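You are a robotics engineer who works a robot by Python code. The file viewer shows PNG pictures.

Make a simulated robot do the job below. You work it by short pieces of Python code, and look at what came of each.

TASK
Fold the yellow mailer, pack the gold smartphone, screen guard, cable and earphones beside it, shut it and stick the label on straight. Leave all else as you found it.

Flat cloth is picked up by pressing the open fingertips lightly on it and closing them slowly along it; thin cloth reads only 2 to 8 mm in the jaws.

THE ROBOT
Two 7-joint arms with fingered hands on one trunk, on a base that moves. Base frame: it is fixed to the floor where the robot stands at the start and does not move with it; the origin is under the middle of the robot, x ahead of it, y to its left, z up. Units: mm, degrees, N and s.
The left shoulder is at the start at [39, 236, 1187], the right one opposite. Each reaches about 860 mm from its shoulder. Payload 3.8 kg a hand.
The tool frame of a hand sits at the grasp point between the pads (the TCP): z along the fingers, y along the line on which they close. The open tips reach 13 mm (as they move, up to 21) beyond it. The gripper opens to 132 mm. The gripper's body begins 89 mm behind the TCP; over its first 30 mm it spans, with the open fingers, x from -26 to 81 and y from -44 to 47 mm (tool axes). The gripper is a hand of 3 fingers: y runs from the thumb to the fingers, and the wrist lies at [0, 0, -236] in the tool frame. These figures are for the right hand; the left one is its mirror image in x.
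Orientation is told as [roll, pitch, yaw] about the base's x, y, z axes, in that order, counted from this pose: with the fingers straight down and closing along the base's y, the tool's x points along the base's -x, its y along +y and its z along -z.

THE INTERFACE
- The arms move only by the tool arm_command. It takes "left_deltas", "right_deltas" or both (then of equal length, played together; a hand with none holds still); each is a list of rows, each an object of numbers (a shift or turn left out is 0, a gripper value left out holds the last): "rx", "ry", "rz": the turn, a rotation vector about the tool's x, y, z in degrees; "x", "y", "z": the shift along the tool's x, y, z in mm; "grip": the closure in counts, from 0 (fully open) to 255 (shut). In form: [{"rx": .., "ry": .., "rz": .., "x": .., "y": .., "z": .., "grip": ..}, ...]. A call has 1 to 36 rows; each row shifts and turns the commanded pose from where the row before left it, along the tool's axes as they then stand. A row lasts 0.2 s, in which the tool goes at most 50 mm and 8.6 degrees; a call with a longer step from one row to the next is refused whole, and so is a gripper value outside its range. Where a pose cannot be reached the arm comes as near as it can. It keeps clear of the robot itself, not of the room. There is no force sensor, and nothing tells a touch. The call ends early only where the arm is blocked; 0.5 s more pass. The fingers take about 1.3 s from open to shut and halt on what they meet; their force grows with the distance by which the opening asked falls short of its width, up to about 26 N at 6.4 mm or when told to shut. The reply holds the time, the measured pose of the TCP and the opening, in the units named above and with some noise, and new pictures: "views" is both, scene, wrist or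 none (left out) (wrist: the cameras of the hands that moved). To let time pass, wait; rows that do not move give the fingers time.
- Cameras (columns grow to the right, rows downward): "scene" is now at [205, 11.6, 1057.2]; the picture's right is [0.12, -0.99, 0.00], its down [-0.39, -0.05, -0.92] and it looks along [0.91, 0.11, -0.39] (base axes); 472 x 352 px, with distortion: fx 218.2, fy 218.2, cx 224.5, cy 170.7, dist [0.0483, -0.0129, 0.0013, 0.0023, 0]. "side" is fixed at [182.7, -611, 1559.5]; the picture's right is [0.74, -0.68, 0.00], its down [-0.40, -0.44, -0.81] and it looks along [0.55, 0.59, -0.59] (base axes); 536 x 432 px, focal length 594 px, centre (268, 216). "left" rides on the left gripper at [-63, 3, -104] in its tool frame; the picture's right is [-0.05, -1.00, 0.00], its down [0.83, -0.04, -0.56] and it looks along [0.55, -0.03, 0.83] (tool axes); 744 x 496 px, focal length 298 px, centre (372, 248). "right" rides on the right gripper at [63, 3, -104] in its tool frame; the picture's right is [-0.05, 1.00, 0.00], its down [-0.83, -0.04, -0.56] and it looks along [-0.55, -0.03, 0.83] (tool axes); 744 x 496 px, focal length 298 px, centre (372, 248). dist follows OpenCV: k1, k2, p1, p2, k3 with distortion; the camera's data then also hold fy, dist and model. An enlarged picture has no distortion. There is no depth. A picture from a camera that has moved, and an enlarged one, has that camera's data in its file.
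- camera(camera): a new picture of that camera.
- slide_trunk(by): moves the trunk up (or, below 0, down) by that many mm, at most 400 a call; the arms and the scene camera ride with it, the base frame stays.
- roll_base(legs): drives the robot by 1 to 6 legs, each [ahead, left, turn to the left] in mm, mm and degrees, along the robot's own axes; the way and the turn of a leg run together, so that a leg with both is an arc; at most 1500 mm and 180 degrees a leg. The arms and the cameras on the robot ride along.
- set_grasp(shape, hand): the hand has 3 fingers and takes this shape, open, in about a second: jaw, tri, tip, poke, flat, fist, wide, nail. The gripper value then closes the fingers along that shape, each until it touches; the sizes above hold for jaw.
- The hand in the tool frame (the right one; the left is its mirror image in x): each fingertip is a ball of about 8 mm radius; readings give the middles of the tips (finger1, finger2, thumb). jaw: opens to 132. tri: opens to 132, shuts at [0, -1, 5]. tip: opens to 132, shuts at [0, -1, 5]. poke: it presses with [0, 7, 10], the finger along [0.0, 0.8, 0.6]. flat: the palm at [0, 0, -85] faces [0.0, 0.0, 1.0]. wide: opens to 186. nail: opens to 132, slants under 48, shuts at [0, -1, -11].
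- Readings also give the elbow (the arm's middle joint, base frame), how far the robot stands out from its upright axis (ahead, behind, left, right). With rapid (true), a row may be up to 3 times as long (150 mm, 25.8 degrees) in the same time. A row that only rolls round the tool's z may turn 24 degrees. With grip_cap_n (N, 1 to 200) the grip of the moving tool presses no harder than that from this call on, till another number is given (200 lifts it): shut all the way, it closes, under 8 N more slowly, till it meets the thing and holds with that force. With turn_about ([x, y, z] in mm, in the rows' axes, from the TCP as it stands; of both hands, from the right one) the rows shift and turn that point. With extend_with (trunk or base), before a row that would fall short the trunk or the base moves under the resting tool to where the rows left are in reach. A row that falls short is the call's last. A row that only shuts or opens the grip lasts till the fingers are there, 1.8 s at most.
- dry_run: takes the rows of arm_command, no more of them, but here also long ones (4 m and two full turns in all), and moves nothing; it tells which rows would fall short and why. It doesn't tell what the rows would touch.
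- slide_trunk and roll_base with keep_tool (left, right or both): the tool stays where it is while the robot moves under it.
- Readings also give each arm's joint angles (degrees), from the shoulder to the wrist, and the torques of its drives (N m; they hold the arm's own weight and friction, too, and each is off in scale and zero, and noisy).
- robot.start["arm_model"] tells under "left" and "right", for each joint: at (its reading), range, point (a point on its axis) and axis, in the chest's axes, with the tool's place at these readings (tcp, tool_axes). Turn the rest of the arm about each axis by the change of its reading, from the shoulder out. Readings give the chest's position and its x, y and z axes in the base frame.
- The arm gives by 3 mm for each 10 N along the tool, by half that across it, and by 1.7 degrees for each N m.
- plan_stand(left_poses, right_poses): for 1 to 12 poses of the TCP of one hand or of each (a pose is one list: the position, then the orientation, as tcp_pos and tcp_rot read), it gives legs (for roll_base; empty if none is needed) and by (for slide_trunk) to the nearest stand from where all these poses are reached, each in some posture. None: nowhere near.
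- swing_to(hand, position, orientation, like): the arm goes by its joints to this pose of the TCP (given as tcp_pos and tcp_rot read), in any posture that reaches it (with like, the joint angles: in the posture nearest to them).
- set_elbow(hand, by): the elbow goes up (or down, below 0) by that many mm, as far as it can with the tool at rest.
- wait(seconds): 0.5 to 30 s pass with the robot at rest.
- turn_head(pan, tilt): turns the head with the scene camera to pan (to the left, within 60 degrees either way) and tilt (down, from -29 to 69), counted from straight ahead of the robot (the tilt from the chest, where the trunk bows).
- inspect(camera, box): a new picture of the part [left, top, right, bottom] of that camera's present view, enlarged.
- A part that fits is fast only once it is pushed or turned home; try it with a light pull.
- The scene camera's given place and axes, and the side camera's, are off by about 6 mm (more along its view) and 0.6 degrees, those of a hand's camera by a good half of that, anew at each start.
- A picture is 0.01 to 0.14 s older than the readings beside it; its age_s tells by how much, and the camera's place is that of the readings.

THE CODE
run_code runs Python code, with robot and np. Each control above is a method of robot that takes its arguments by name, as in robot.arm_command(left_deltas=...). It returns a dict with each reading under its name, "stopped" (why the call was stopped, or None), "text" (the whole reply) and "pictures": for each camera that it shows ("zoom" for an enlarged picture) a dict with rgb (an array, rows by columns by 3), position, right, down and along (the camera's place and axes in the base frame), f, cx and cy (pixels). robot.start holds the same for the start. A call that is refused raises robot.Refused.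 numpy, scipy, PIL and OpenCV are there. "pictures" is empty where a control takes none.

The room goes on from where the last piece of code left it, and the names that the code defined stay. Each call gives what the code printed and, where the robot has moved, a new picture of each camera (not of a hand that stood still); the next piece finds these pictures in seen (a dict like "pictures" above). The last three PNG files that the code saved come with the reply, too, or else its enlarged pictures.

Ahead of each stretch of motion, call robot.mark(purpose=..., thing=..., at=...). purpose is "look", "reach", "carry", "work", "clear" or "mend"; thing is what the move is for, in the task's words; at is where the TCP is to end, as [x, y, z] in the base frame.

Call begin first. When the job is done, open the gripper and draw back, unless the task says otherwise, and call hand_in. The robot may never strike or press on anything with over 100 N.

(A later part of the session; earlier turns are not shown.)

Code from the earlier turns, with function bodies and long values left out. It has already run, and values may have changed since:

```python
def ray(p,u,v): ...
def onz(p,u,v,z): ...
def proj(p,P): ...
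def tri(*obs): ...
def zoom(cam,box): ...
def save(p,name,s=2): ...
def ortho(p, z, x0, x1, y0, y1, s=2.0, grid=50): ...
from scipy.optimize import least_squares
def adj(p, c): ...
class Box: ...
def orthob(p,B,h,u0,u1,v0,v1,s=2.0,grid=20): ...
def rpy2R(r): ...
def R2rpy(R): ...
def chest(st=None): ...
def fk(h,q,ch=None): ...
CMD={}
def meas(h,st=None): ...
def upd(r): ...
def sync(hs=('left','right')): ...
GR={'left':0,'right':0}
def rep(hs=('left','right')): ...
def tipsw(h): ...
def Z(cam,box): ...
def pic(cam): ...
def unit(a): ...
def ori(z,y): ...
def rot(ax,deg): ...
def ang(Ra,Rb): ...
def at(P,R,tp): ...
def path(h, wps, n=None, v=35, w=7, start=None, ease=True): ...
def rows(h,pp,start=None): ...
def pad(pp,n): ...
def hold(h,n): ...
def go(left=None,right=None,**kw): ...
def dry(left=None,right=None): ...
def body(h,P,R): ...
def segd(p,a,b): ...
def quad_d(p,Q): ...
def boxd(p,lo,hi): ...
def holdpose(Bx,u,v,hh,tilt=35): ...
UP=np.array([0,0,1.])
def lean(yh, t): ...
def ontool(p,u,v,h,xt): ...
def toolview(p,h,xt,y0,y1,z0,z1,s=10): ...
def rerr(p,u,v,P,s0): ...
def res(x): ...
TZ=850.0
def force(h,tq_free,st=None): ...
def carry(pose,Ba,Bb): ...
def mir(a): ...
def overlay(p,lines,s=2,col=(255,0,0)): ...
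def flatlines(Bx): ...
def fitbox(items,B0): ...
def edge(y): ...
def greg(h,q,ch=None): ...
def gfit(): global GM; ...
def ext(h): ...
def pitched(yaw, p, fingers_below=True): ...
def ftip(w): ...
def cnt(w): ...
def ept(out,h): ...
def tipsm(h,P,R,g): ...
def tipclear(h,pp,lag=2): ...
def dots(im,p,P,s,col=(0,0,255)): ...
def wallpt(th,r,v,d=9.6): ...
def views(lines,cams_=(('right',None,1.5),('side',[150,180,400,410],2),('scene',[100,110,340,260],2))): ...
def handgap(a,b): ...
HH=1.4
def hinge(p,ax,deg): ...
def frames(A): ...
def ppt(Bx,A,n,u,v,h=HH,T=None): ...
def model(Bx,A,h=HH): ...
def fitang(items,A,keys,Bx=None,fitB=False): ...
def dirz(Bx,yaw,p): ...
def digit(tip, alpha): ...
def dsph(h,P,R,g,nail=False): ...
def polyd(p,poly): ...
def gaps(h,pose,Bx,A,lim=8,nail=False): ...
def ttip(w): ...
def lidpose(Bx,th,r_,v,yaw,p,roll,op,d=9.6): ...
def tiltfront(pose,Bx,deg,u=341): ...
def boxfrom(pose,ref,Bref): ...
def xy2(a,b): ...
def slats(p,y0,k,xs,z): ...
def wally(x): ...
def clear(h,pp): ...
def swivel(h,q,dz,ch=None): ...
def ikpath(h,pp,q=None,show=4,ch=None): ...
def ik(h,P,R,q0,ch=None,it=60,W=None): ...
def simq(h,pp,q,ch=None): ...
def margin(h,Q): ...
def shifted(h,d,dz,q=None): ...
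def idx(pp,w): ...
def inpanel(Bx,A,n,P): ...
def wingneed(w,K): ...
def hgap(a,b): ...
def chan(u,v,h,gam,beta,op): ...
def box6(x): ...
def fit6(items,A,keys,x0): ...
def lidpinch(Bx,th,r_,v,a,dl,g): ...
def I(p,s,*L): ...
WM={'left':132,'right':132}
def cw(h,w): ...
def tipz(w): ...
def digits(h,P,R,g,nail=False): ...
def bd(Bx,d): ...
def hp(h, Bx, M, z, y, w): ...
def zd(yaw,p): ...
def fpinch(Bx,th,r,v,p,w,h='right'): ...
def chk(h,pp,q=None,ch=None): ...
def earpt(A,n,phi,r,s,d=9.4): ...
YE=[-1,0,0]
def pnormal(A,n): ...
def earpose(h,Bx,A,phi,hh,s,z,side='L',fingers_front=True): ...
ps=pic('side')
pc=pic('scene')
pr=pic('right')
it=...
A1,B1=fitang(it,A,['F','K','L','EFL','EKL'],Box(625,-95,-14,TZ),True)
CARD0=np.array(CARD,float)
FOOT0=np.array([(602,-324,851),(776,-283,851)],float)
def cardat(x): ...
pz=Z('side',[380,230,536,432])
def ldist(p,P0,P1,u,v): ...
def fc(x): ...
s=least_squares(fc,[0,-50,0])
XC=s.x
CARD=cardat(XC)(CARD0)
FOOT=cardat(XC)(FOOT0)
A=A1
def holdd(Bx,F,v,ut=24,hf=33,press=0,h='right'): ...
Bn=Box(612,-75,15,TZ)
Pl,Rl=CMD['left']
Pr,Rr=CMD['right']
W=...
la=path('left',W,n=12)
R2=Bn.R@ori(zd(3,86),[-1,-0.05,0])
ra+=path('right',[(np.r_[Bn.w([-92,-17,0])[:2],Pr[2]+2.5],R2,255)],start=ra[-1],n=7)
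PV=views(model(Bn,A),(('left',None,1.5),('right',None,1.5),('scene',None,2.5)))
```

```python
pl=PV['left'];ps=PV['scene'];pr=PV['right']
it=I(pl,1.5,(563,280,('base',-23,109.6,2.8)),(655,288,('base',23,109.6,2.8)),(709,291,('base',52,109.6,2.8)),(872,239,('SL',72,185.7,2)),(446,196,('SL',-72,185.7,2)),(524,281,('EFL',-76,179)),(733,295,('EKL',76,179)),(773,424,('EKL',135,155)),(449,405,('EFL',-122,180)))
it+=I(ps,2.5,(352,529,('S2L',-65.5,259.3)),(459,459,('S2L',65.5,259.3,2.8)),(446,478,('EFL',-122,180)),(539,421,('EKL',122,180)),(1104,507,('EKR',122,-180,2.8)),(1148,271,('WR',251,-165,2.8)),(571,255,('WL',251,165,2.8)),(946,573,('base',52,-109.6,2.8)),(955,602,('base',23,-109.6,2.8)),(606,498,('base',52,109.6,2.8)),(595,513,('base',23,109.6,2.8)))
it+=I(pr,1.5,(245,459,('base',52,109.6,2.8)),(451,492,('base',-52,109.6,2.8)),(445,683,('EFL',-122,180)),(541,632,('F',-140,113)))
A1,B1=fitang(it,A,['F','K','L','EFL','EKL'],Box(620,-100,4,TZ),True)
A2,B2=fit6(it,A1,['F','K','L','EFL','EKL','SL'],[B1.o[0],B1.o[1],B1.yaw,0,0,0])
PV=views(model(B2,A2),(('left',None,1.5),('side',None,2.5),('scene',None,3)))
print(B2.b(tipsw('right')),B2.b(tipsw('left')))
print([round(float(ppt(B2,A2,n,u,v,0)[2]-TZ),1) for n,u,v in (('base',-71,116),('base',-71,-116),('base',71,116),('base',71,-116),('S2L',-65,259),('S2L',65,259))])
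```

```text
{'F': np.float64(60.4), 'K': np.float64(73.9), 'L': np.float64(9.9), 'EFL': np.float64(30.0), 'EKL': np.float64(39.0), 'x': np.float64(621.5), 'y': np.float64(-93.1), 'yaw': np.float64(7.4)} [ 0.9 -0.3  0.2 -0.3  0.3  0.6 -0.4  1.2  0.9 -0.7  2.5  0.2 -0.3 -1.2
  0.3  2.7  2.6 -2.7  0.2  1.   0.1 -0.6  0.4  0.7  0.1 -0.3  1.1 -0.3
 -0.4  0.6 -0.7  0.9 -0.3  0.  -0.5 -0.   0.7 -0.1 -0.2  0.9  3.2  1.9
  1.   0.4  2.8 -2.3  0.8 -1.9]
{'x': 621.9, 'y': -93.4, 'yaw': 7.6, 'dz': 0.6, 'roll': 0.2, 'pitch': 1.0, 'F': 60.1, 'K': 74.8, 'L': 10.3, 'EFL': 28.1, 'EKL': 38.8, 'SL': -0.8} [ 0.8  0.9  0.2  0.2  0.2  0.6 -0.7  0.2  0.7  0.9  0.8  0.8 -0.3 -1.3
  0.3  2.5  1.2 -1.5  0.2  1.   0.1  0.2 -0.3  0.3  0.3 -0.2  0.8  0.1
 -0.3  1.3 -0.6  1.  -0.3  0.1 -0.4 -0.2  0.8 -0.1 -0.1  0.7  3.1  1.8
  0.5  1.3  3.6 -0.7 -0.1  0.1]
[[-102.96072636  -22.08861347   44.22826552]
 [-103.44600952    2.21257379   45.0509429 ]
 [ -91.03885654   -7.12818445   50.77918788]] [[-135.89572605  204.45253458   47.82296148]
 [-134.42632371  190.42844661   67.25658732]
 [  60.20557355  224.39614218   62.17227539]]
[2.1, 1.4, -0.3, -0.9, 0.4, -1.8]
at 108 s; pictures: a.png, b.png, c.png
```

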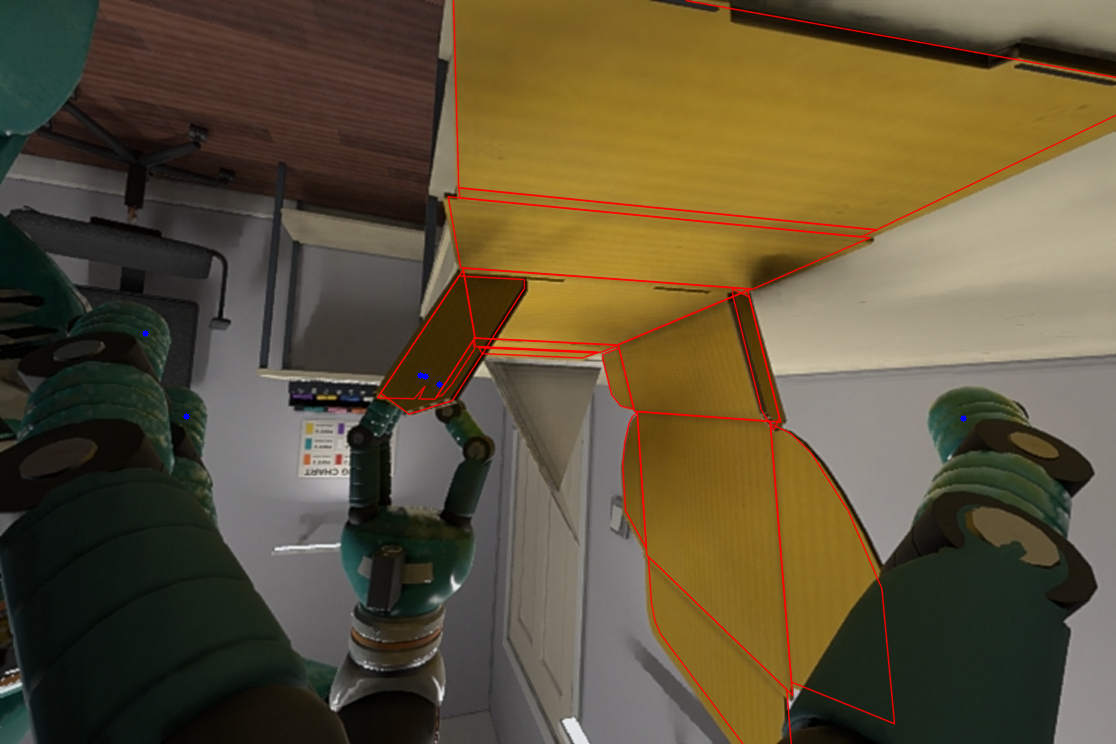

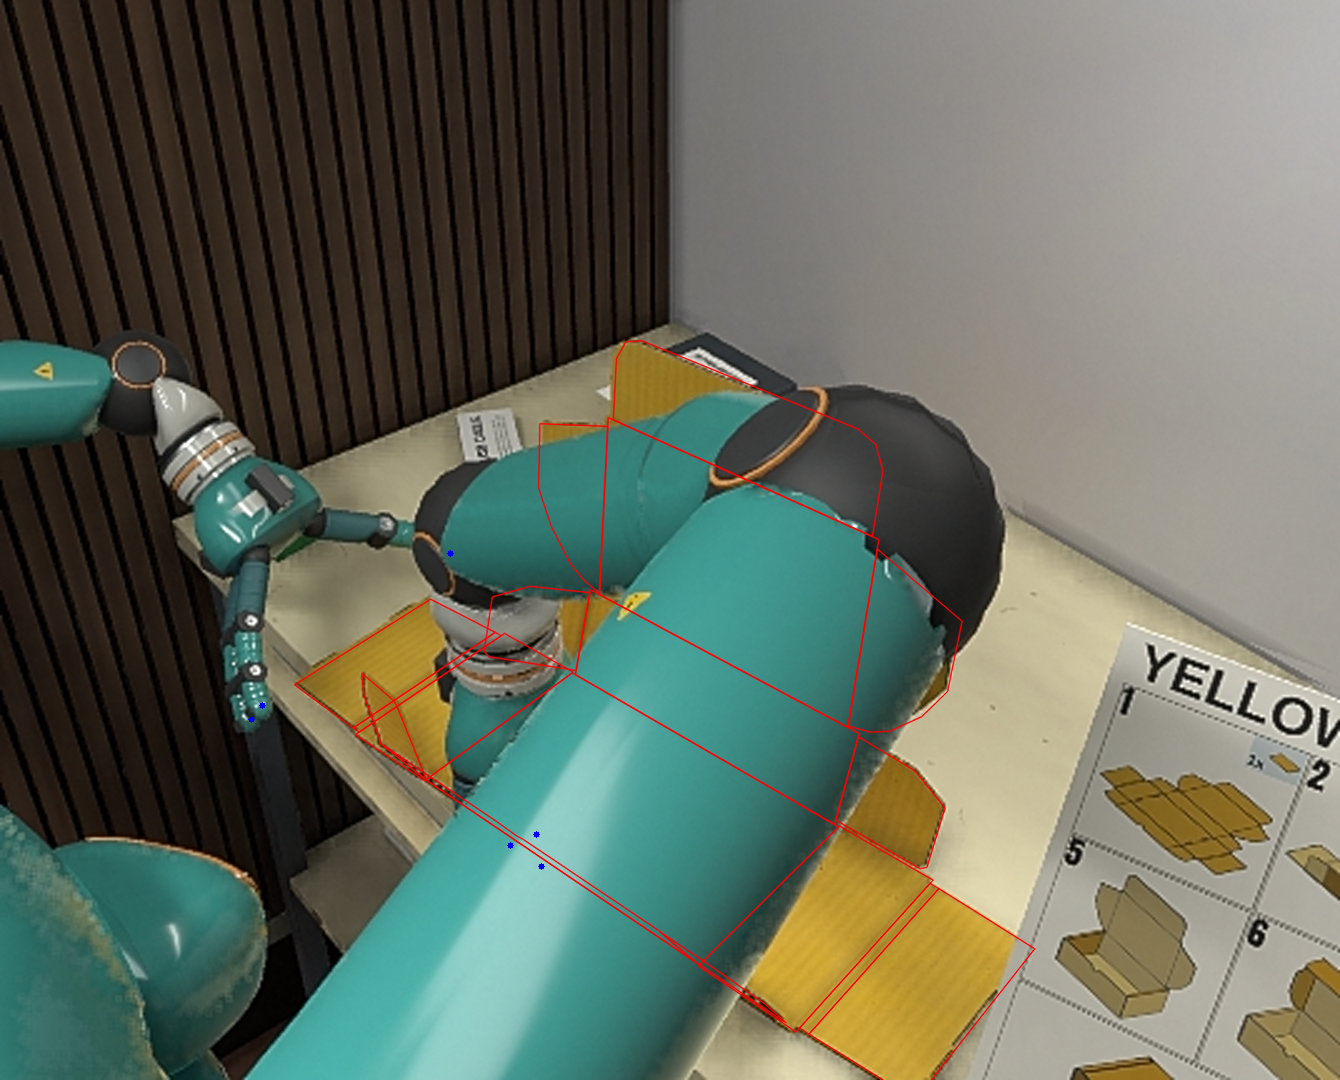

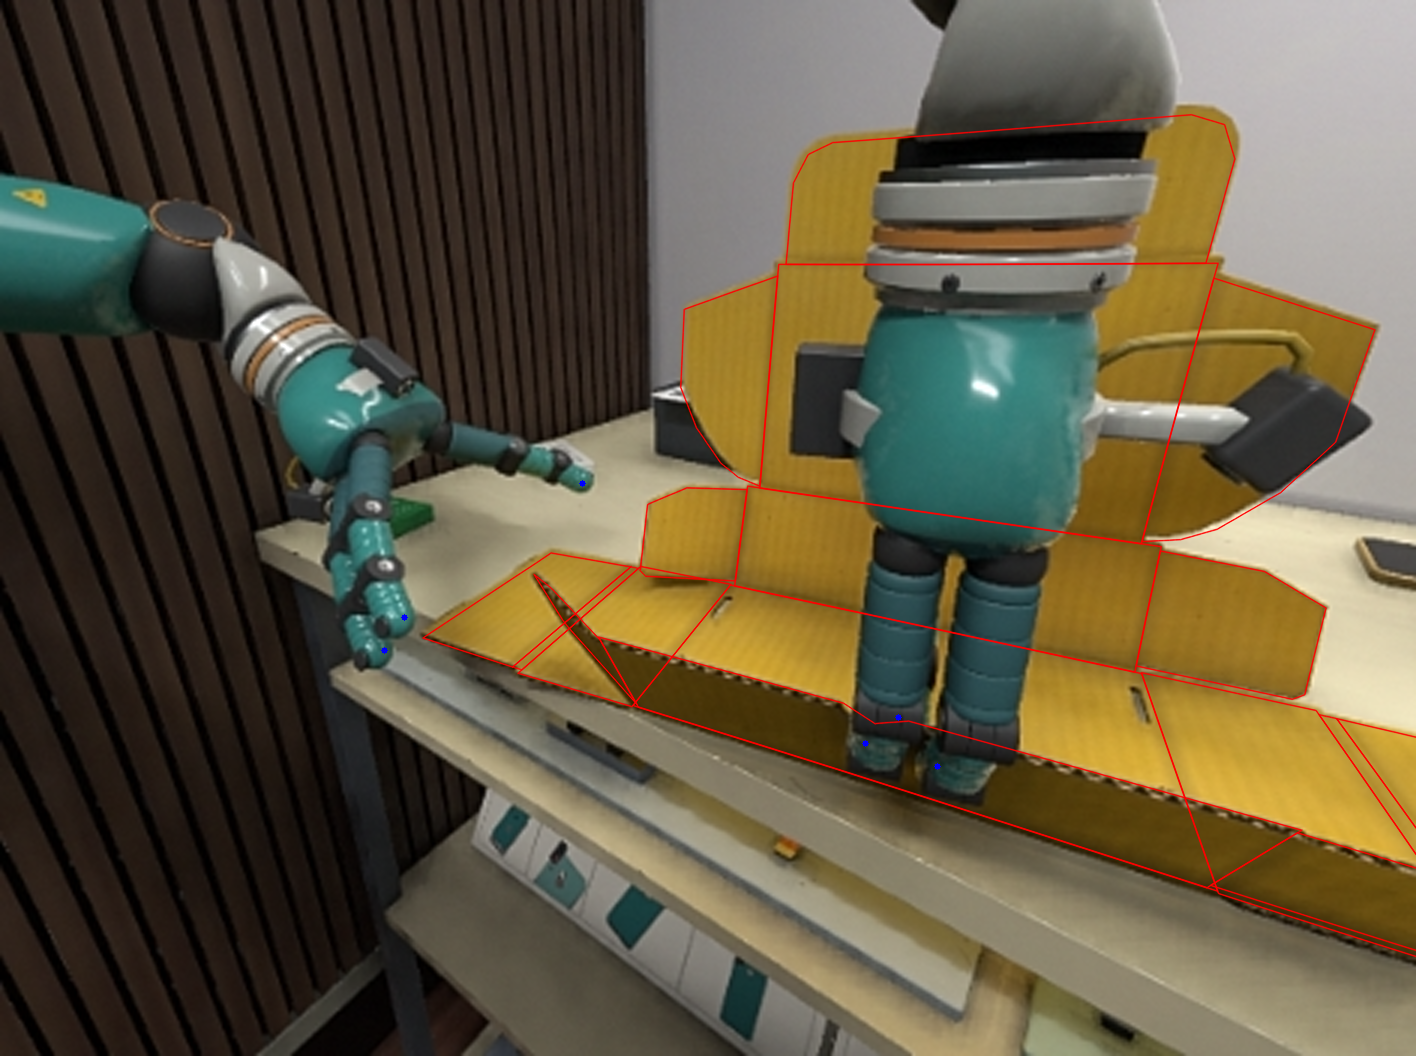

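```python
B=Box(621.7,-93.3,7.5,TZ);A={'F':60,'K':74.5,'L':10,'EFL':29,'EKL':39}
Pr,Rr=CMD['right']
ra=path('right',[(Pr+[-5,2,-0.5],rot(UP,10)@Rr,255)],n=4)
chk('right',ra)
robot.mark(purpose='mend',thing='yellow mailer, turned so that its left flap overhangs',at=[float(a) for a in ra[-1][0]])
go(right=ra)
Bn=Box(612,-78,15,TZ)
PV=views(model(Bn,A),(('left',None,1.5),('right',None,1.5),('scene',None,2.5)))
```

```text
right n 4 err 0.0 margin (39, 3) elbow-wall 733 wrist-wall 483 wrist-head 203 maxdq 3.0 q [ 121.   21. -106.   96.  106.  -55. -116.] elbow [ 476. -376. 1291.]
right tcp [ 523.7 -112.9  903.8] rpy [-3.9, -0.1, 117.9] err [1.2 0.3 0.4] rot err [0.  0.1 0. ] w 0.0
   tips [[12.2, 10.2, 6.9], [-11.8, 6.3, 6.4], [-0.4, -4.7, 1.6]] q [121.3, 20.5, -106.3, 94.8, 106.9, -55.4, -117.0] elbow [474.4, -374.8, 1289.7] tq [14.91, 5.93, 5.53, -2.55, -0.13, -0.02, 0.11]
at 110 s; pictures: scene, right, side, a.png, b.png, c.png
```

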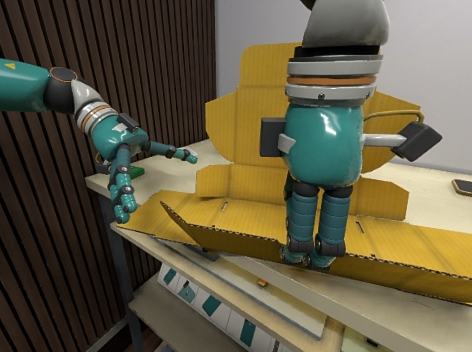

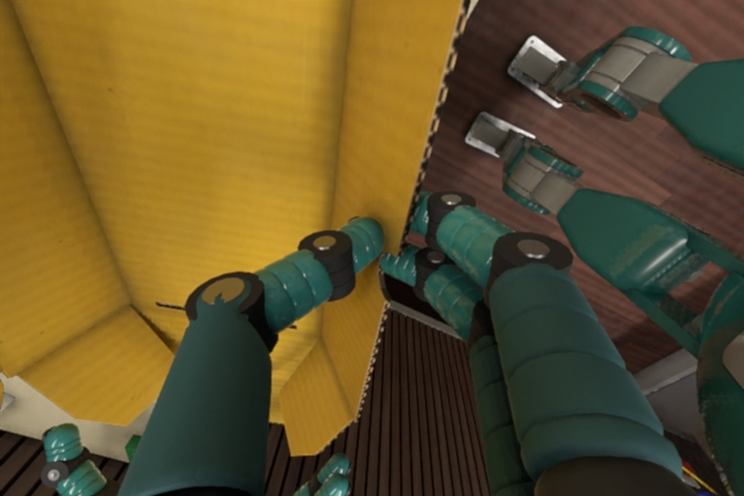

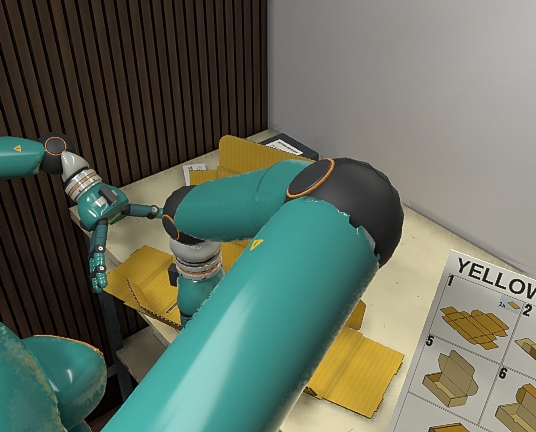

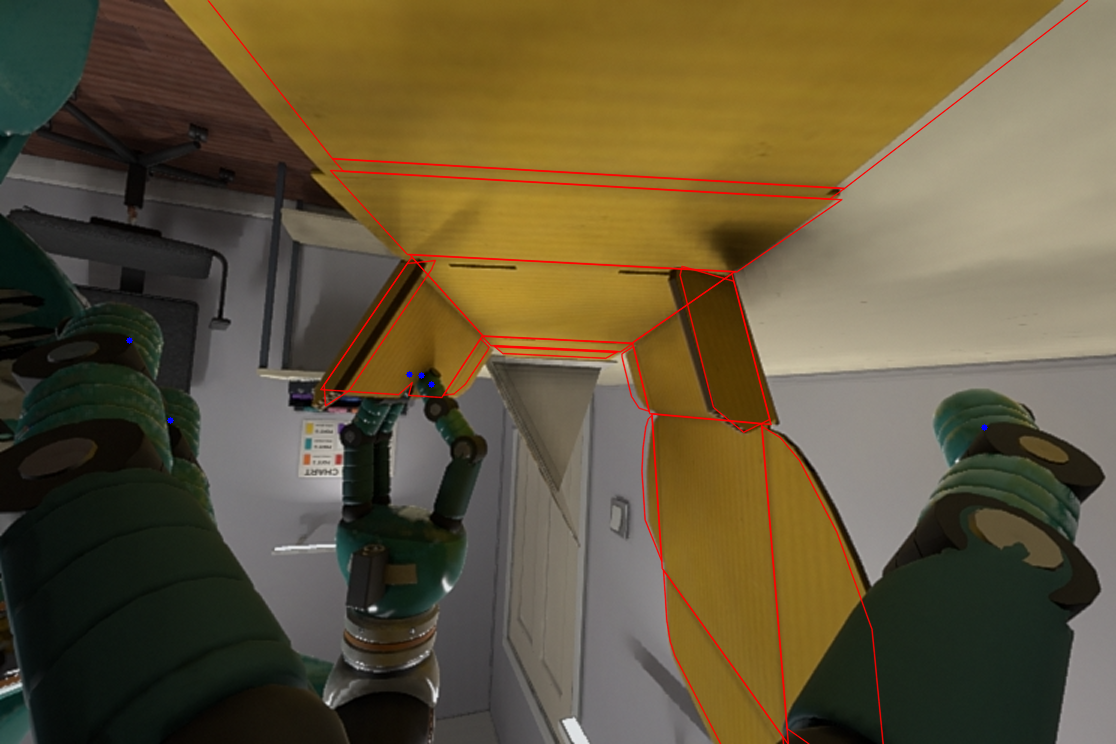

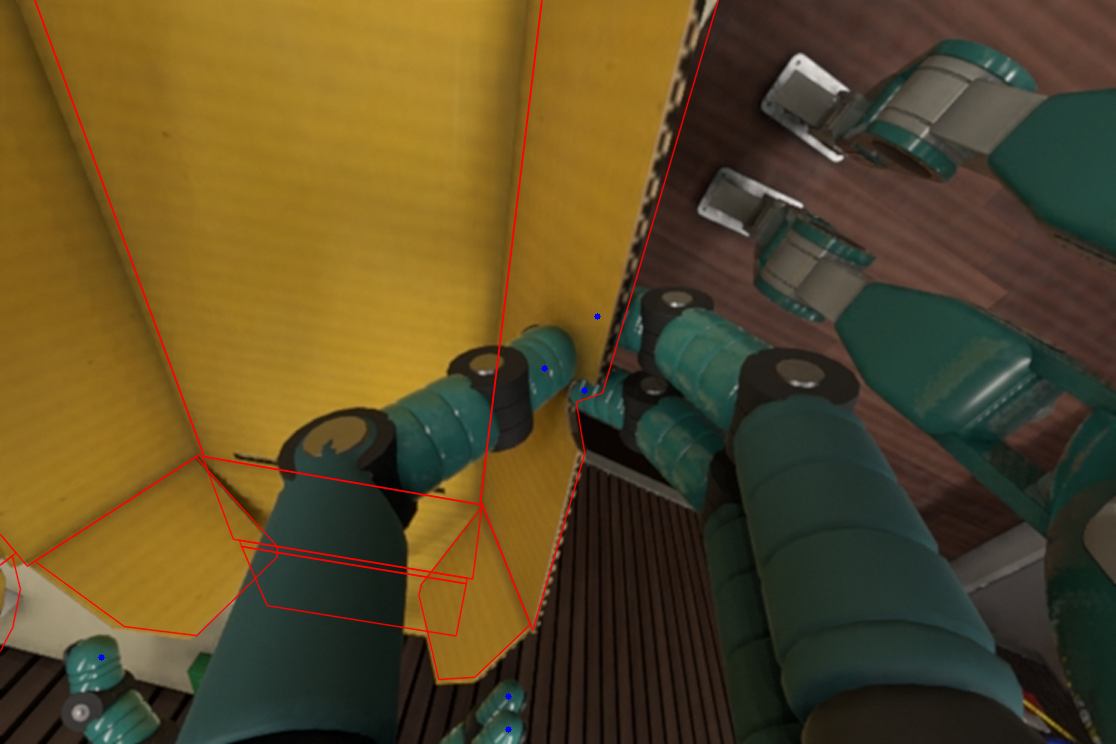

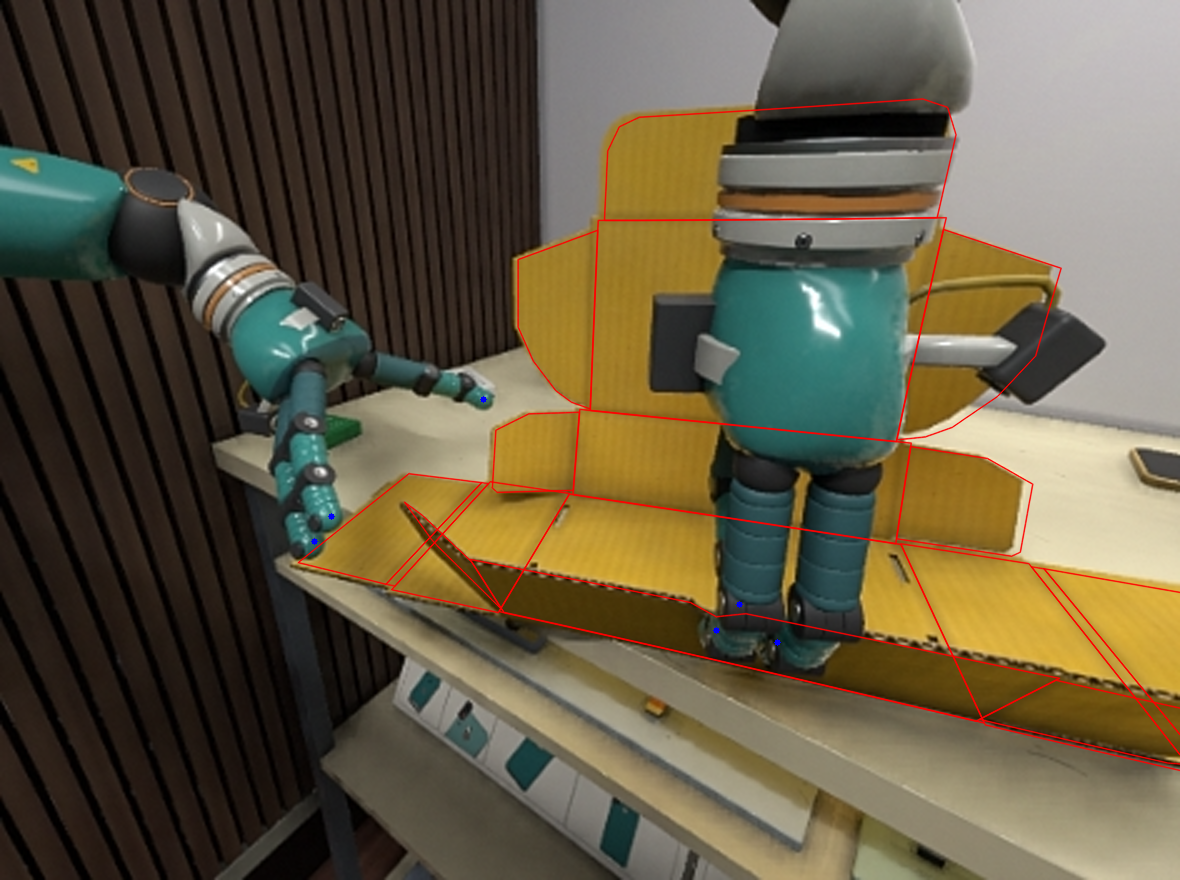

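```python
B=Box(612,-77,16,TZ)
def holdd(Bx,F,v,ut=22,tilt=8,press=0,h='right',gap=0,lift=0):
    t=np.radians(tilt);y=np.array([-np.cos(t),0,np.sin(t)]);z=np.array([-np.sin(t),0,-np.cos(t)])
    def mk(w): return hp(h,Bx,np.array([ut,v,10.8-press+lift])+y*(w+17)/2,z,y,w)
    Ti=np.linalg.inv(frames({'F':F})['F'])
    def g(w):
        S=[(c,r_) for c,r_,n in dsph(h,*mk(w)) if n[0]=='f'];o=[]
        for c,r_ in S:
            q=(Ti@np.r_[Bx.b(c),1])[:3];dz=HH-q[2];dr=max(0,-q[0]-140)
            o.append((np.hypot(dr,dz-HH) if dz>HH else (dz-HH if dr==0 else dr))-r_)
        return min(o)
    for w in np.arange(min(WM[h],132),40,-1.):
        if g(w)<=gap: break
    return mk(w)
VH=-15
for F,tl in ((52,8),(60,8),(72,9),(86,12)):
    p=holdd(B,F,VH,tilt=tl);print(F,np.round(B.b(p[0])),round(132*(1-p[2]/255)),gaps('right',p,B,{'F':F,'K':75 if F<80 else 88,'L':10 if F<80 else 3},12))
Pr,Rr=CMD['right']
p0=(Pr+[0,0,1],rot(UP,-4)@Rr,cw('right',26))
p1=hp('right',B,[-84,VH,44],zd(0,92),[-1,0,0],66)
p2=holdd(B,53,VH,ut=19,lift=5)
ra=path('right',[p0],n=2)+path('right',[p1,p2],start=p0,n=8)
for p in ra: print(round(132*(1-p[2]/255)),gaps('right',p,B,{**A,'F':53},6))
chk('right',ra)
```

```text
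52 [-51. -15.  26.] 132 {'base': (0, 'th tip'), 'F': (-3, 'f1 mid'), 'table': (3, 'th tip')}
60 [-50. -15.  25.] 130 {'base': (0, 'th tip'), 'F': (0, 'f1 mid'), 'table': (3, 'th tip')}
72 [-42. -15.  26.] 115 {'base': (0, 'th tip'), 'F': (0, 'f1 mid'), 'table': (3, 'th tip')}
86 [-31. -15.  27.] 94 {'base': (0, 'th tip'), 'F': (-1, 'f1 mid'), 'T': (3, 'body'), 'table': (3, 'th tip')}
13 {'F': (-8, 'f1 dist')}
26 {'F': (-2, 'f1 dist')}
35 {'F': (1, 'f1 dist')}
47 {'F': (4, 'f1 tip')}
60 {}
75 {}
90 {}
105 {}
118 {'F': (4, 'f1 dist')}
128 {'base': (5, 'th tip'), 'F': (0, 'f1 dist')}
right n 10 err 0.0 margin (35, 2) elbow-wall 706 wrist-wall 454 wrist-head 202 maxdq 4.0 q [ 113.   13. -104.   68.  120.  -70. -128.] elbow [ 483. -348. 1230.]
at 110 s; pictures: none, as the robot has not moved
```

```python
p3=holdd(B,54,VH,ut=19,press=8)
ra+=path('right',[p3],start=ra[-1],n=3)
robot.mark(purpose='work',thing='floor of the yellow mailer, held down',at=[float(a) for a in p3[0]])
go(right=ra)
print(ext('right'),B.b(tipsw('right')))
A['F']=54
PV=views(model(B,A),(('left',None,1.5),('right',None,1.5),('scene',None,2.5)))
```

```text
right tcp [ 563.7 -103.7  873.1] rpy [6.5, -0.1, 106.0] err [-0.4  2.6  5.5] rot err [ 0.5 -1.4 -0. ] w 128.3
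   tips [[12.0, 72.2, 5.8], [-11.8, 73.4, 4.6], [-0.2, -75.1, 4.3]] q [111.5, 12.6, -104.1, 68.9, 117.6, -67.9, -126.2] elbow [480.7, -348.1, 1224.4] tq [12.48, 5.22, 2.99, -2.35, -0.24, 0.02, 0.16]
[-1.4  0.7  7.9] [[-126.18092393  -24.35659193   25.48960766]
 [-127.2373663    -0.5589462    26.85927453]
 [  20.34201523  -12.13010861   10.32644819]]
at 113 s; pictures: scene, right, side, a.png, b.png, c.png
```

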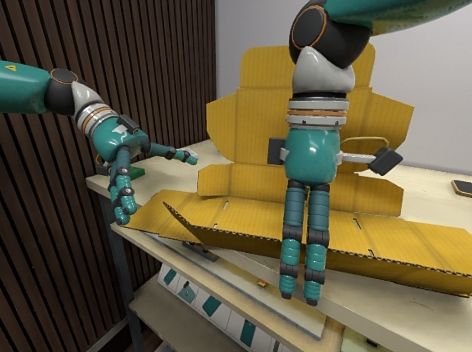

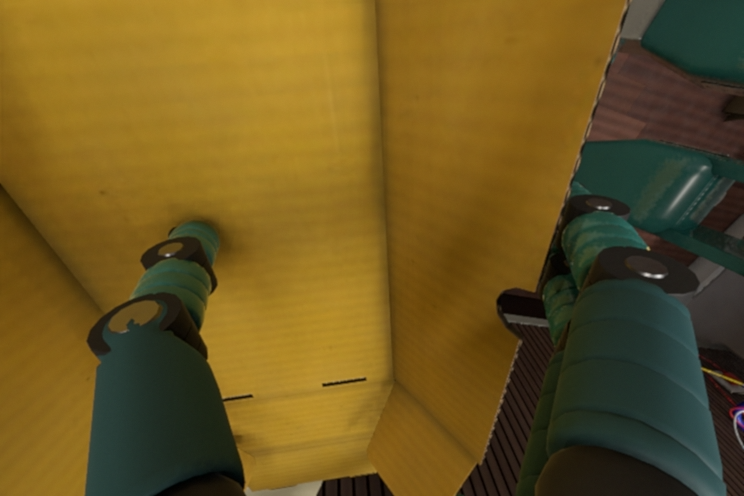

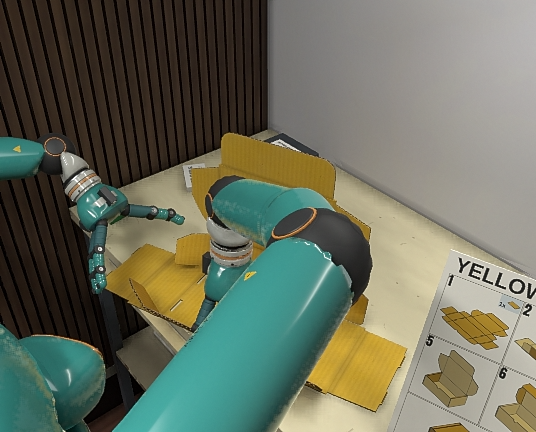

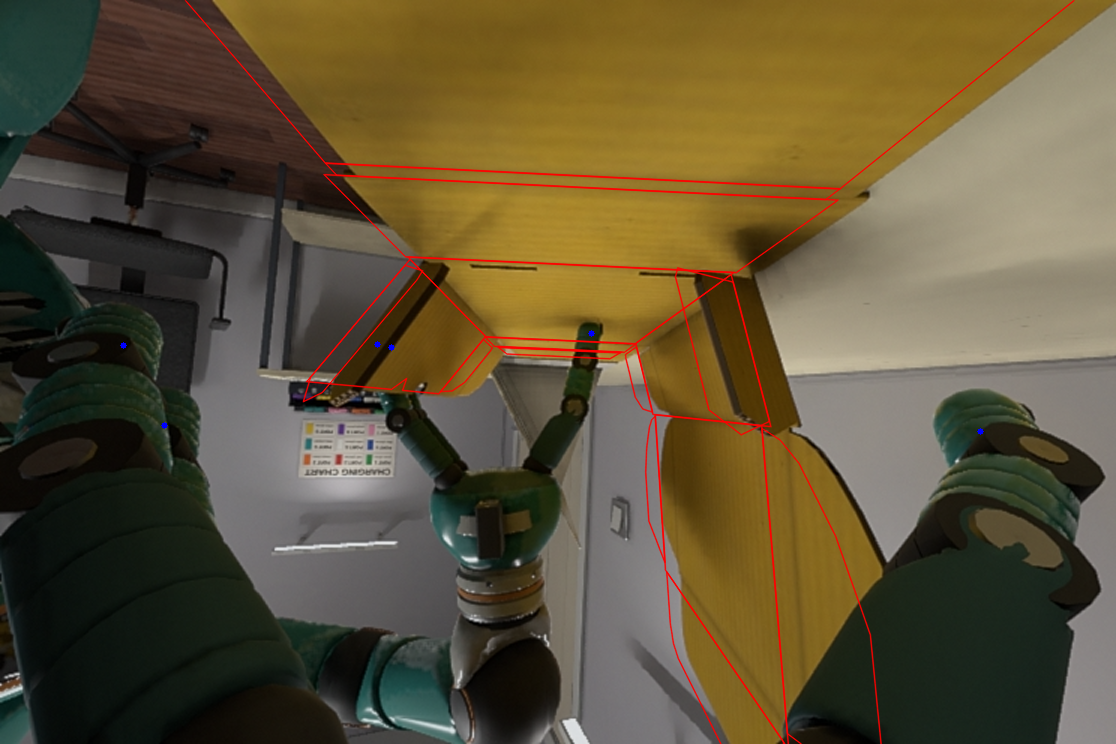

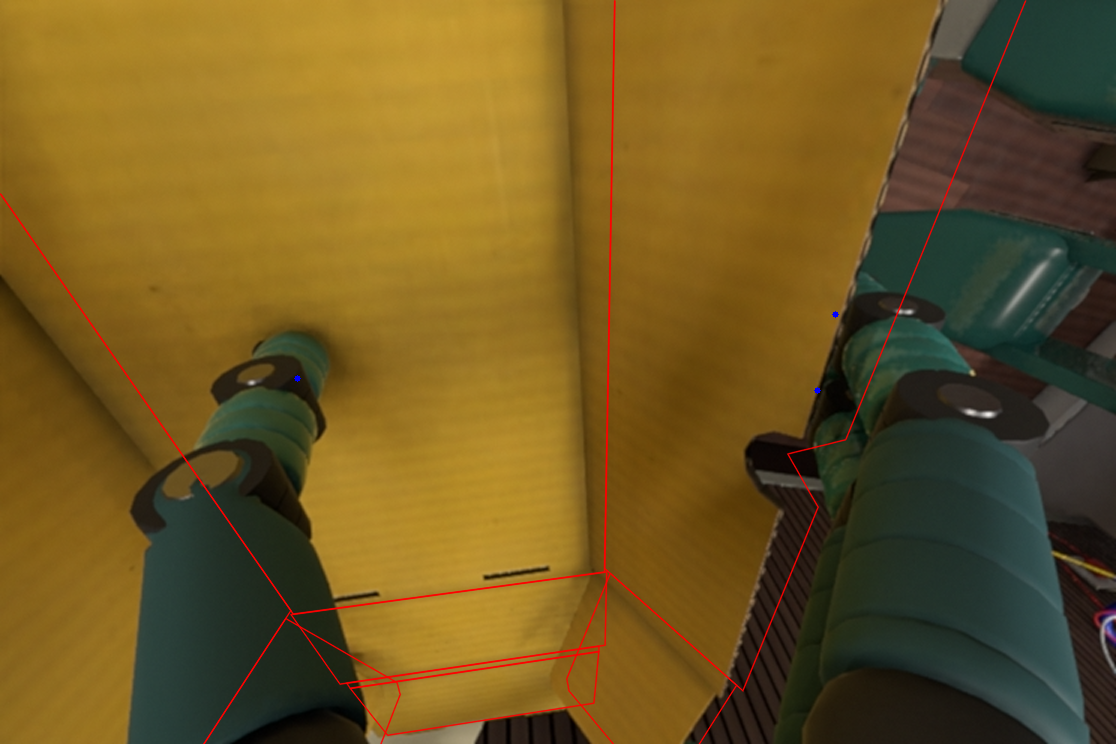

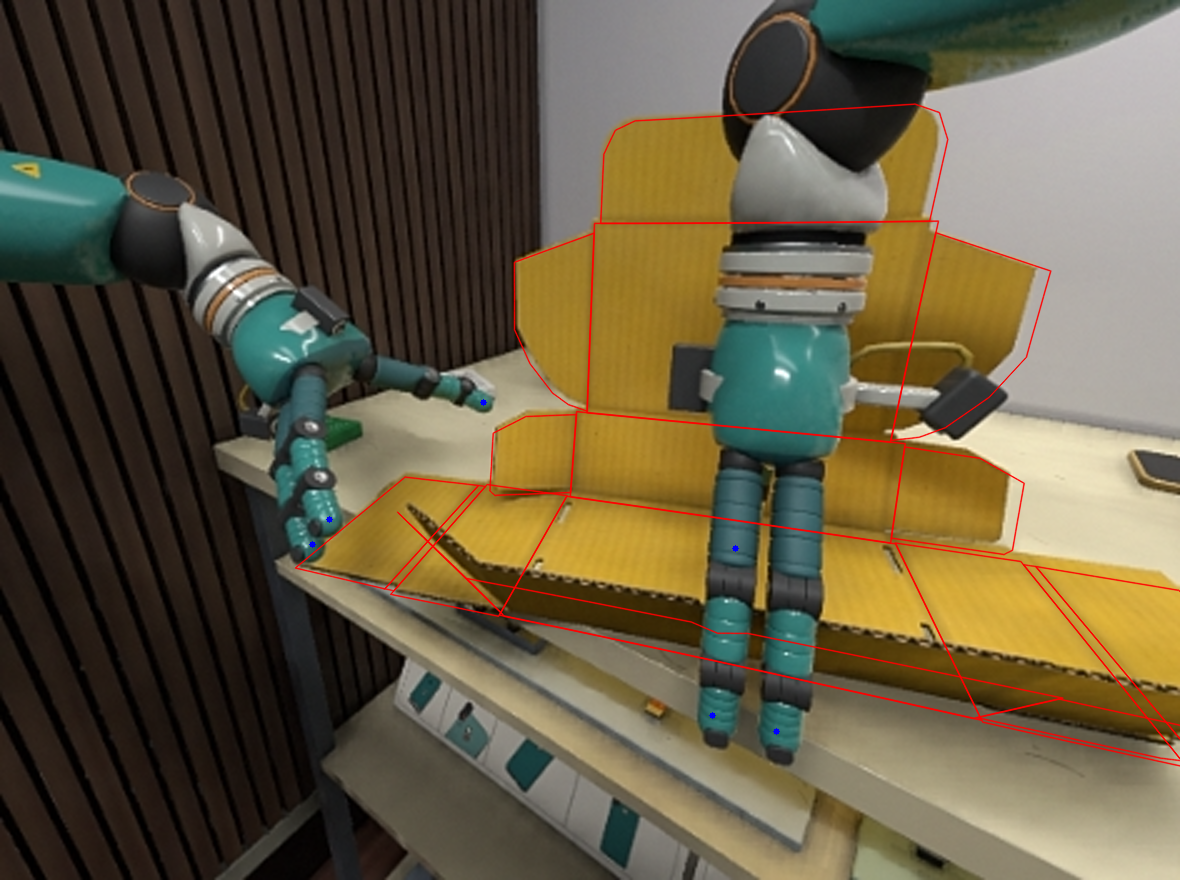

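```python
pl=PV['left'];ps=PV['scene'];pr=PV['right']
it=I(pl,1.5,(470,267,('base',-52,109.6,2.8)),(537,269,('base',-23,109.6,2.8)),(640,273,('base',23,109.6,2.8)),(868,195,('SL',72,185.7,2)),(342,178,('SL',-72,185.7,2)),(438,264,('EFL',-76,179)),(701,276,('EKL',76,179)),(737,416,('EKL',122,180)),(333,401,('EFL',-122,180)),(797,428,('K',139.8,113)))
it+=I(ps,2.5,(306,564,('S2L',-65.5,259.3)),(409,507,('EFL',-122,180)),(1010,480,('EKR',122,-180,2.8)),(1035,269,('WR',251,-165,2.8)),(514,259,('WL',251,165,2.8)),(887,548,('base',52,-109.6,2.8)),(899,573,('base',23,-109.6,2.8)),(570,502,('base',52,109.6,2.8)),(561,522,('base',23,109.6,2.8)),(926,623,('base',-23,-109.6,2.8)))
it+=I(pr,1.5,(484,577,('base',-23,109.6,2.8)),(549,569,('base',-52,109.6,2.8)),(379,594,('base',23,109.6,2.8)),(721,694,('F',-140,113)))
A1,B1=fitang(it,A,['F','K','L','EFL','EKL'],B,True)
print(B1.b(tipsw('right')),B1.b(tipsw('left')))
```

```text
{'F': np.float64(54.9), 'K': np.float64(72.4), 'L': np.float64(12.6), 'EFL': np.float64(26.9), 'EKL': np.float64(38.7), 'x': np.float64(620.9), 'y': np.float64(-74.1), 'yaw': np.float64(17.0)} [ 0.8  0.4 -0.3  0.8 -0.5  0.9 -1.4  1.8  1.8  0.5 -0.5  2.  -0.8 -0.1
  0.6 -0.6  2.6 -3.8 -0.5 -0.8 -1.5 -0.  -2.   0.8  0.5 -2.1  0.2  0.2
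  0.4  1.2 -0.3 -0.5 -0.1 -0.1 -0.3  0.3 -0.6  0.  -0.8  0.2  0.3  2.6
 -0.3  2.   1.1  1.7  0.7  0.1]
[[-135.93837864  -22.29886069   25.48960766]
 [-136.57755168    1.51364591   26.85927453]
 [  10.77634907  -12.64239829   10.32644819]] [[-108.46526459  207.10882644   53.27446667]
 [-110.55130307  191.83660801   72.00860096]
 [  93.59984748  195.69210793   64.29803334]]
at 113 s; pictures: none, as the robot has not moved
```

```python
Tw=B.w([19,VH,0]);B=Box(620.9,-74.1,17.0,TZ);UT,VH=B.b(Tw)[:2];print(UT,VH)
A={'F':72,'K':72.5,'L':12.5,'EFL':27,'EKL':39}
Pr,Rr=CMD['right']
h1=(Pr+[0,0,-9],Rr,GR['right']);h2=holdd(B,72,VH,ut=UT,tilt=10,press=19)
print(132*(1-h2[2]/255))
ra=path('right',[h1],n=2)+path('right',[h2],start=h1,n=6)
ZE=zd(-90,37)
W=[hp('left',B,[-4,180,44],ZE,YE,165),hp('left',B,[-4,156,37],ZE,YE,138)]
la=path('left',W,n=8)
for p in la: print(gaps('left',p,B,A,8),gaps('left',p,B,{**A,'F':58},8))
chk('left',la);chk('right',ra)
robot.mark(purpose='reach',thing='left ears of the yellow mailer',at=[float(a) for a in la[-1][0]])
go(la,ra)
print(ext('right'),ext('left'),B.b(tipsw('right')))
PV=views(model(B,A),(('left',None,1.5),('right',None,1.5),('scene',None,2.5)))
```

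```text
9.37632983964523 -15.50048676991471
113.0
{} {}
{} {}
{} {}
{} {}
{} {'EFL': (3, 'f2 dist')}
{} {'EFL': (-1, 'f2 dist')}
{'EFL': (7, 'f2 tip')} {'EFL': (-4, 'f2 dist')}
{'EFL': (3, 'f2 tip')} {'EFL': (-7, 'f2 dist')}
left n 8 err 0.1 margin (43, 4) elbow-wall 23 wrist-wall 81 wrist-head 452 maxdq 1.0 q [ 22.  74. -22. 101. -58.  54.  20.] elbow [ 234.  344. 1078.]
right n 8 err 0.1 margin (31, 2) elbow-wall 695 wrist-wall 450 wrist-head 282 maxdq 1.0 q [ 108.    9. -104.   59.  120.  -73. -133.] elbow [ 479. -336. 1201.]
left tcp [570.4  75.5 889.3] rpy [-0.1, 53.0, 106.9] err [-0.4 -0.7  0.5] rot err [ 0.  -0.1 -0. ] w 141.4
   tips [[-12.1, 78.0, 2.6], [11.4, 78.0, 2.9], [0.1, -78.4, 1.5]] q [21.5, 74.8, -21.6, 101.3, -57.8, 53.9, 19.8] elbow [236.2, 343.2, 1079.6] tq [8.13, 13.39, 8.1, 2.5, 0.56, -0.19, 0.19]
right tcp [ 585.  -100.   870.9] rpy [5.8, -0.3, 106.8] err [11.1  4.7 13.4] rot err [ 1.5 -3.9 -0.2] w 71.9
   tips [[11.6, 40.2, 5.4], [-11.7, 39.8, 5.7], [-0.1, -53.9, 2.4]] q [111.2, 10.6, -104.6, 63.1, 118.5, -68.9, -130.6] elbow [483.4, -339.2, 1220.5] tq [2.19, -2.16, -0.33, 4.21, 2.33, -2.15, 0.11]
[13.7  4.9 22.5] [ 1.9 -2.6 -1.7] [[-82.48389647 -25.7235501   19.52938809]
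 [-82.03492606  -2.42352034  19.31250397]
 [ 11.47793424 -14.31746561  13.06598287]]
at 115 s; pictures: scene, right, left, side, a.png, b.png, c.png
```

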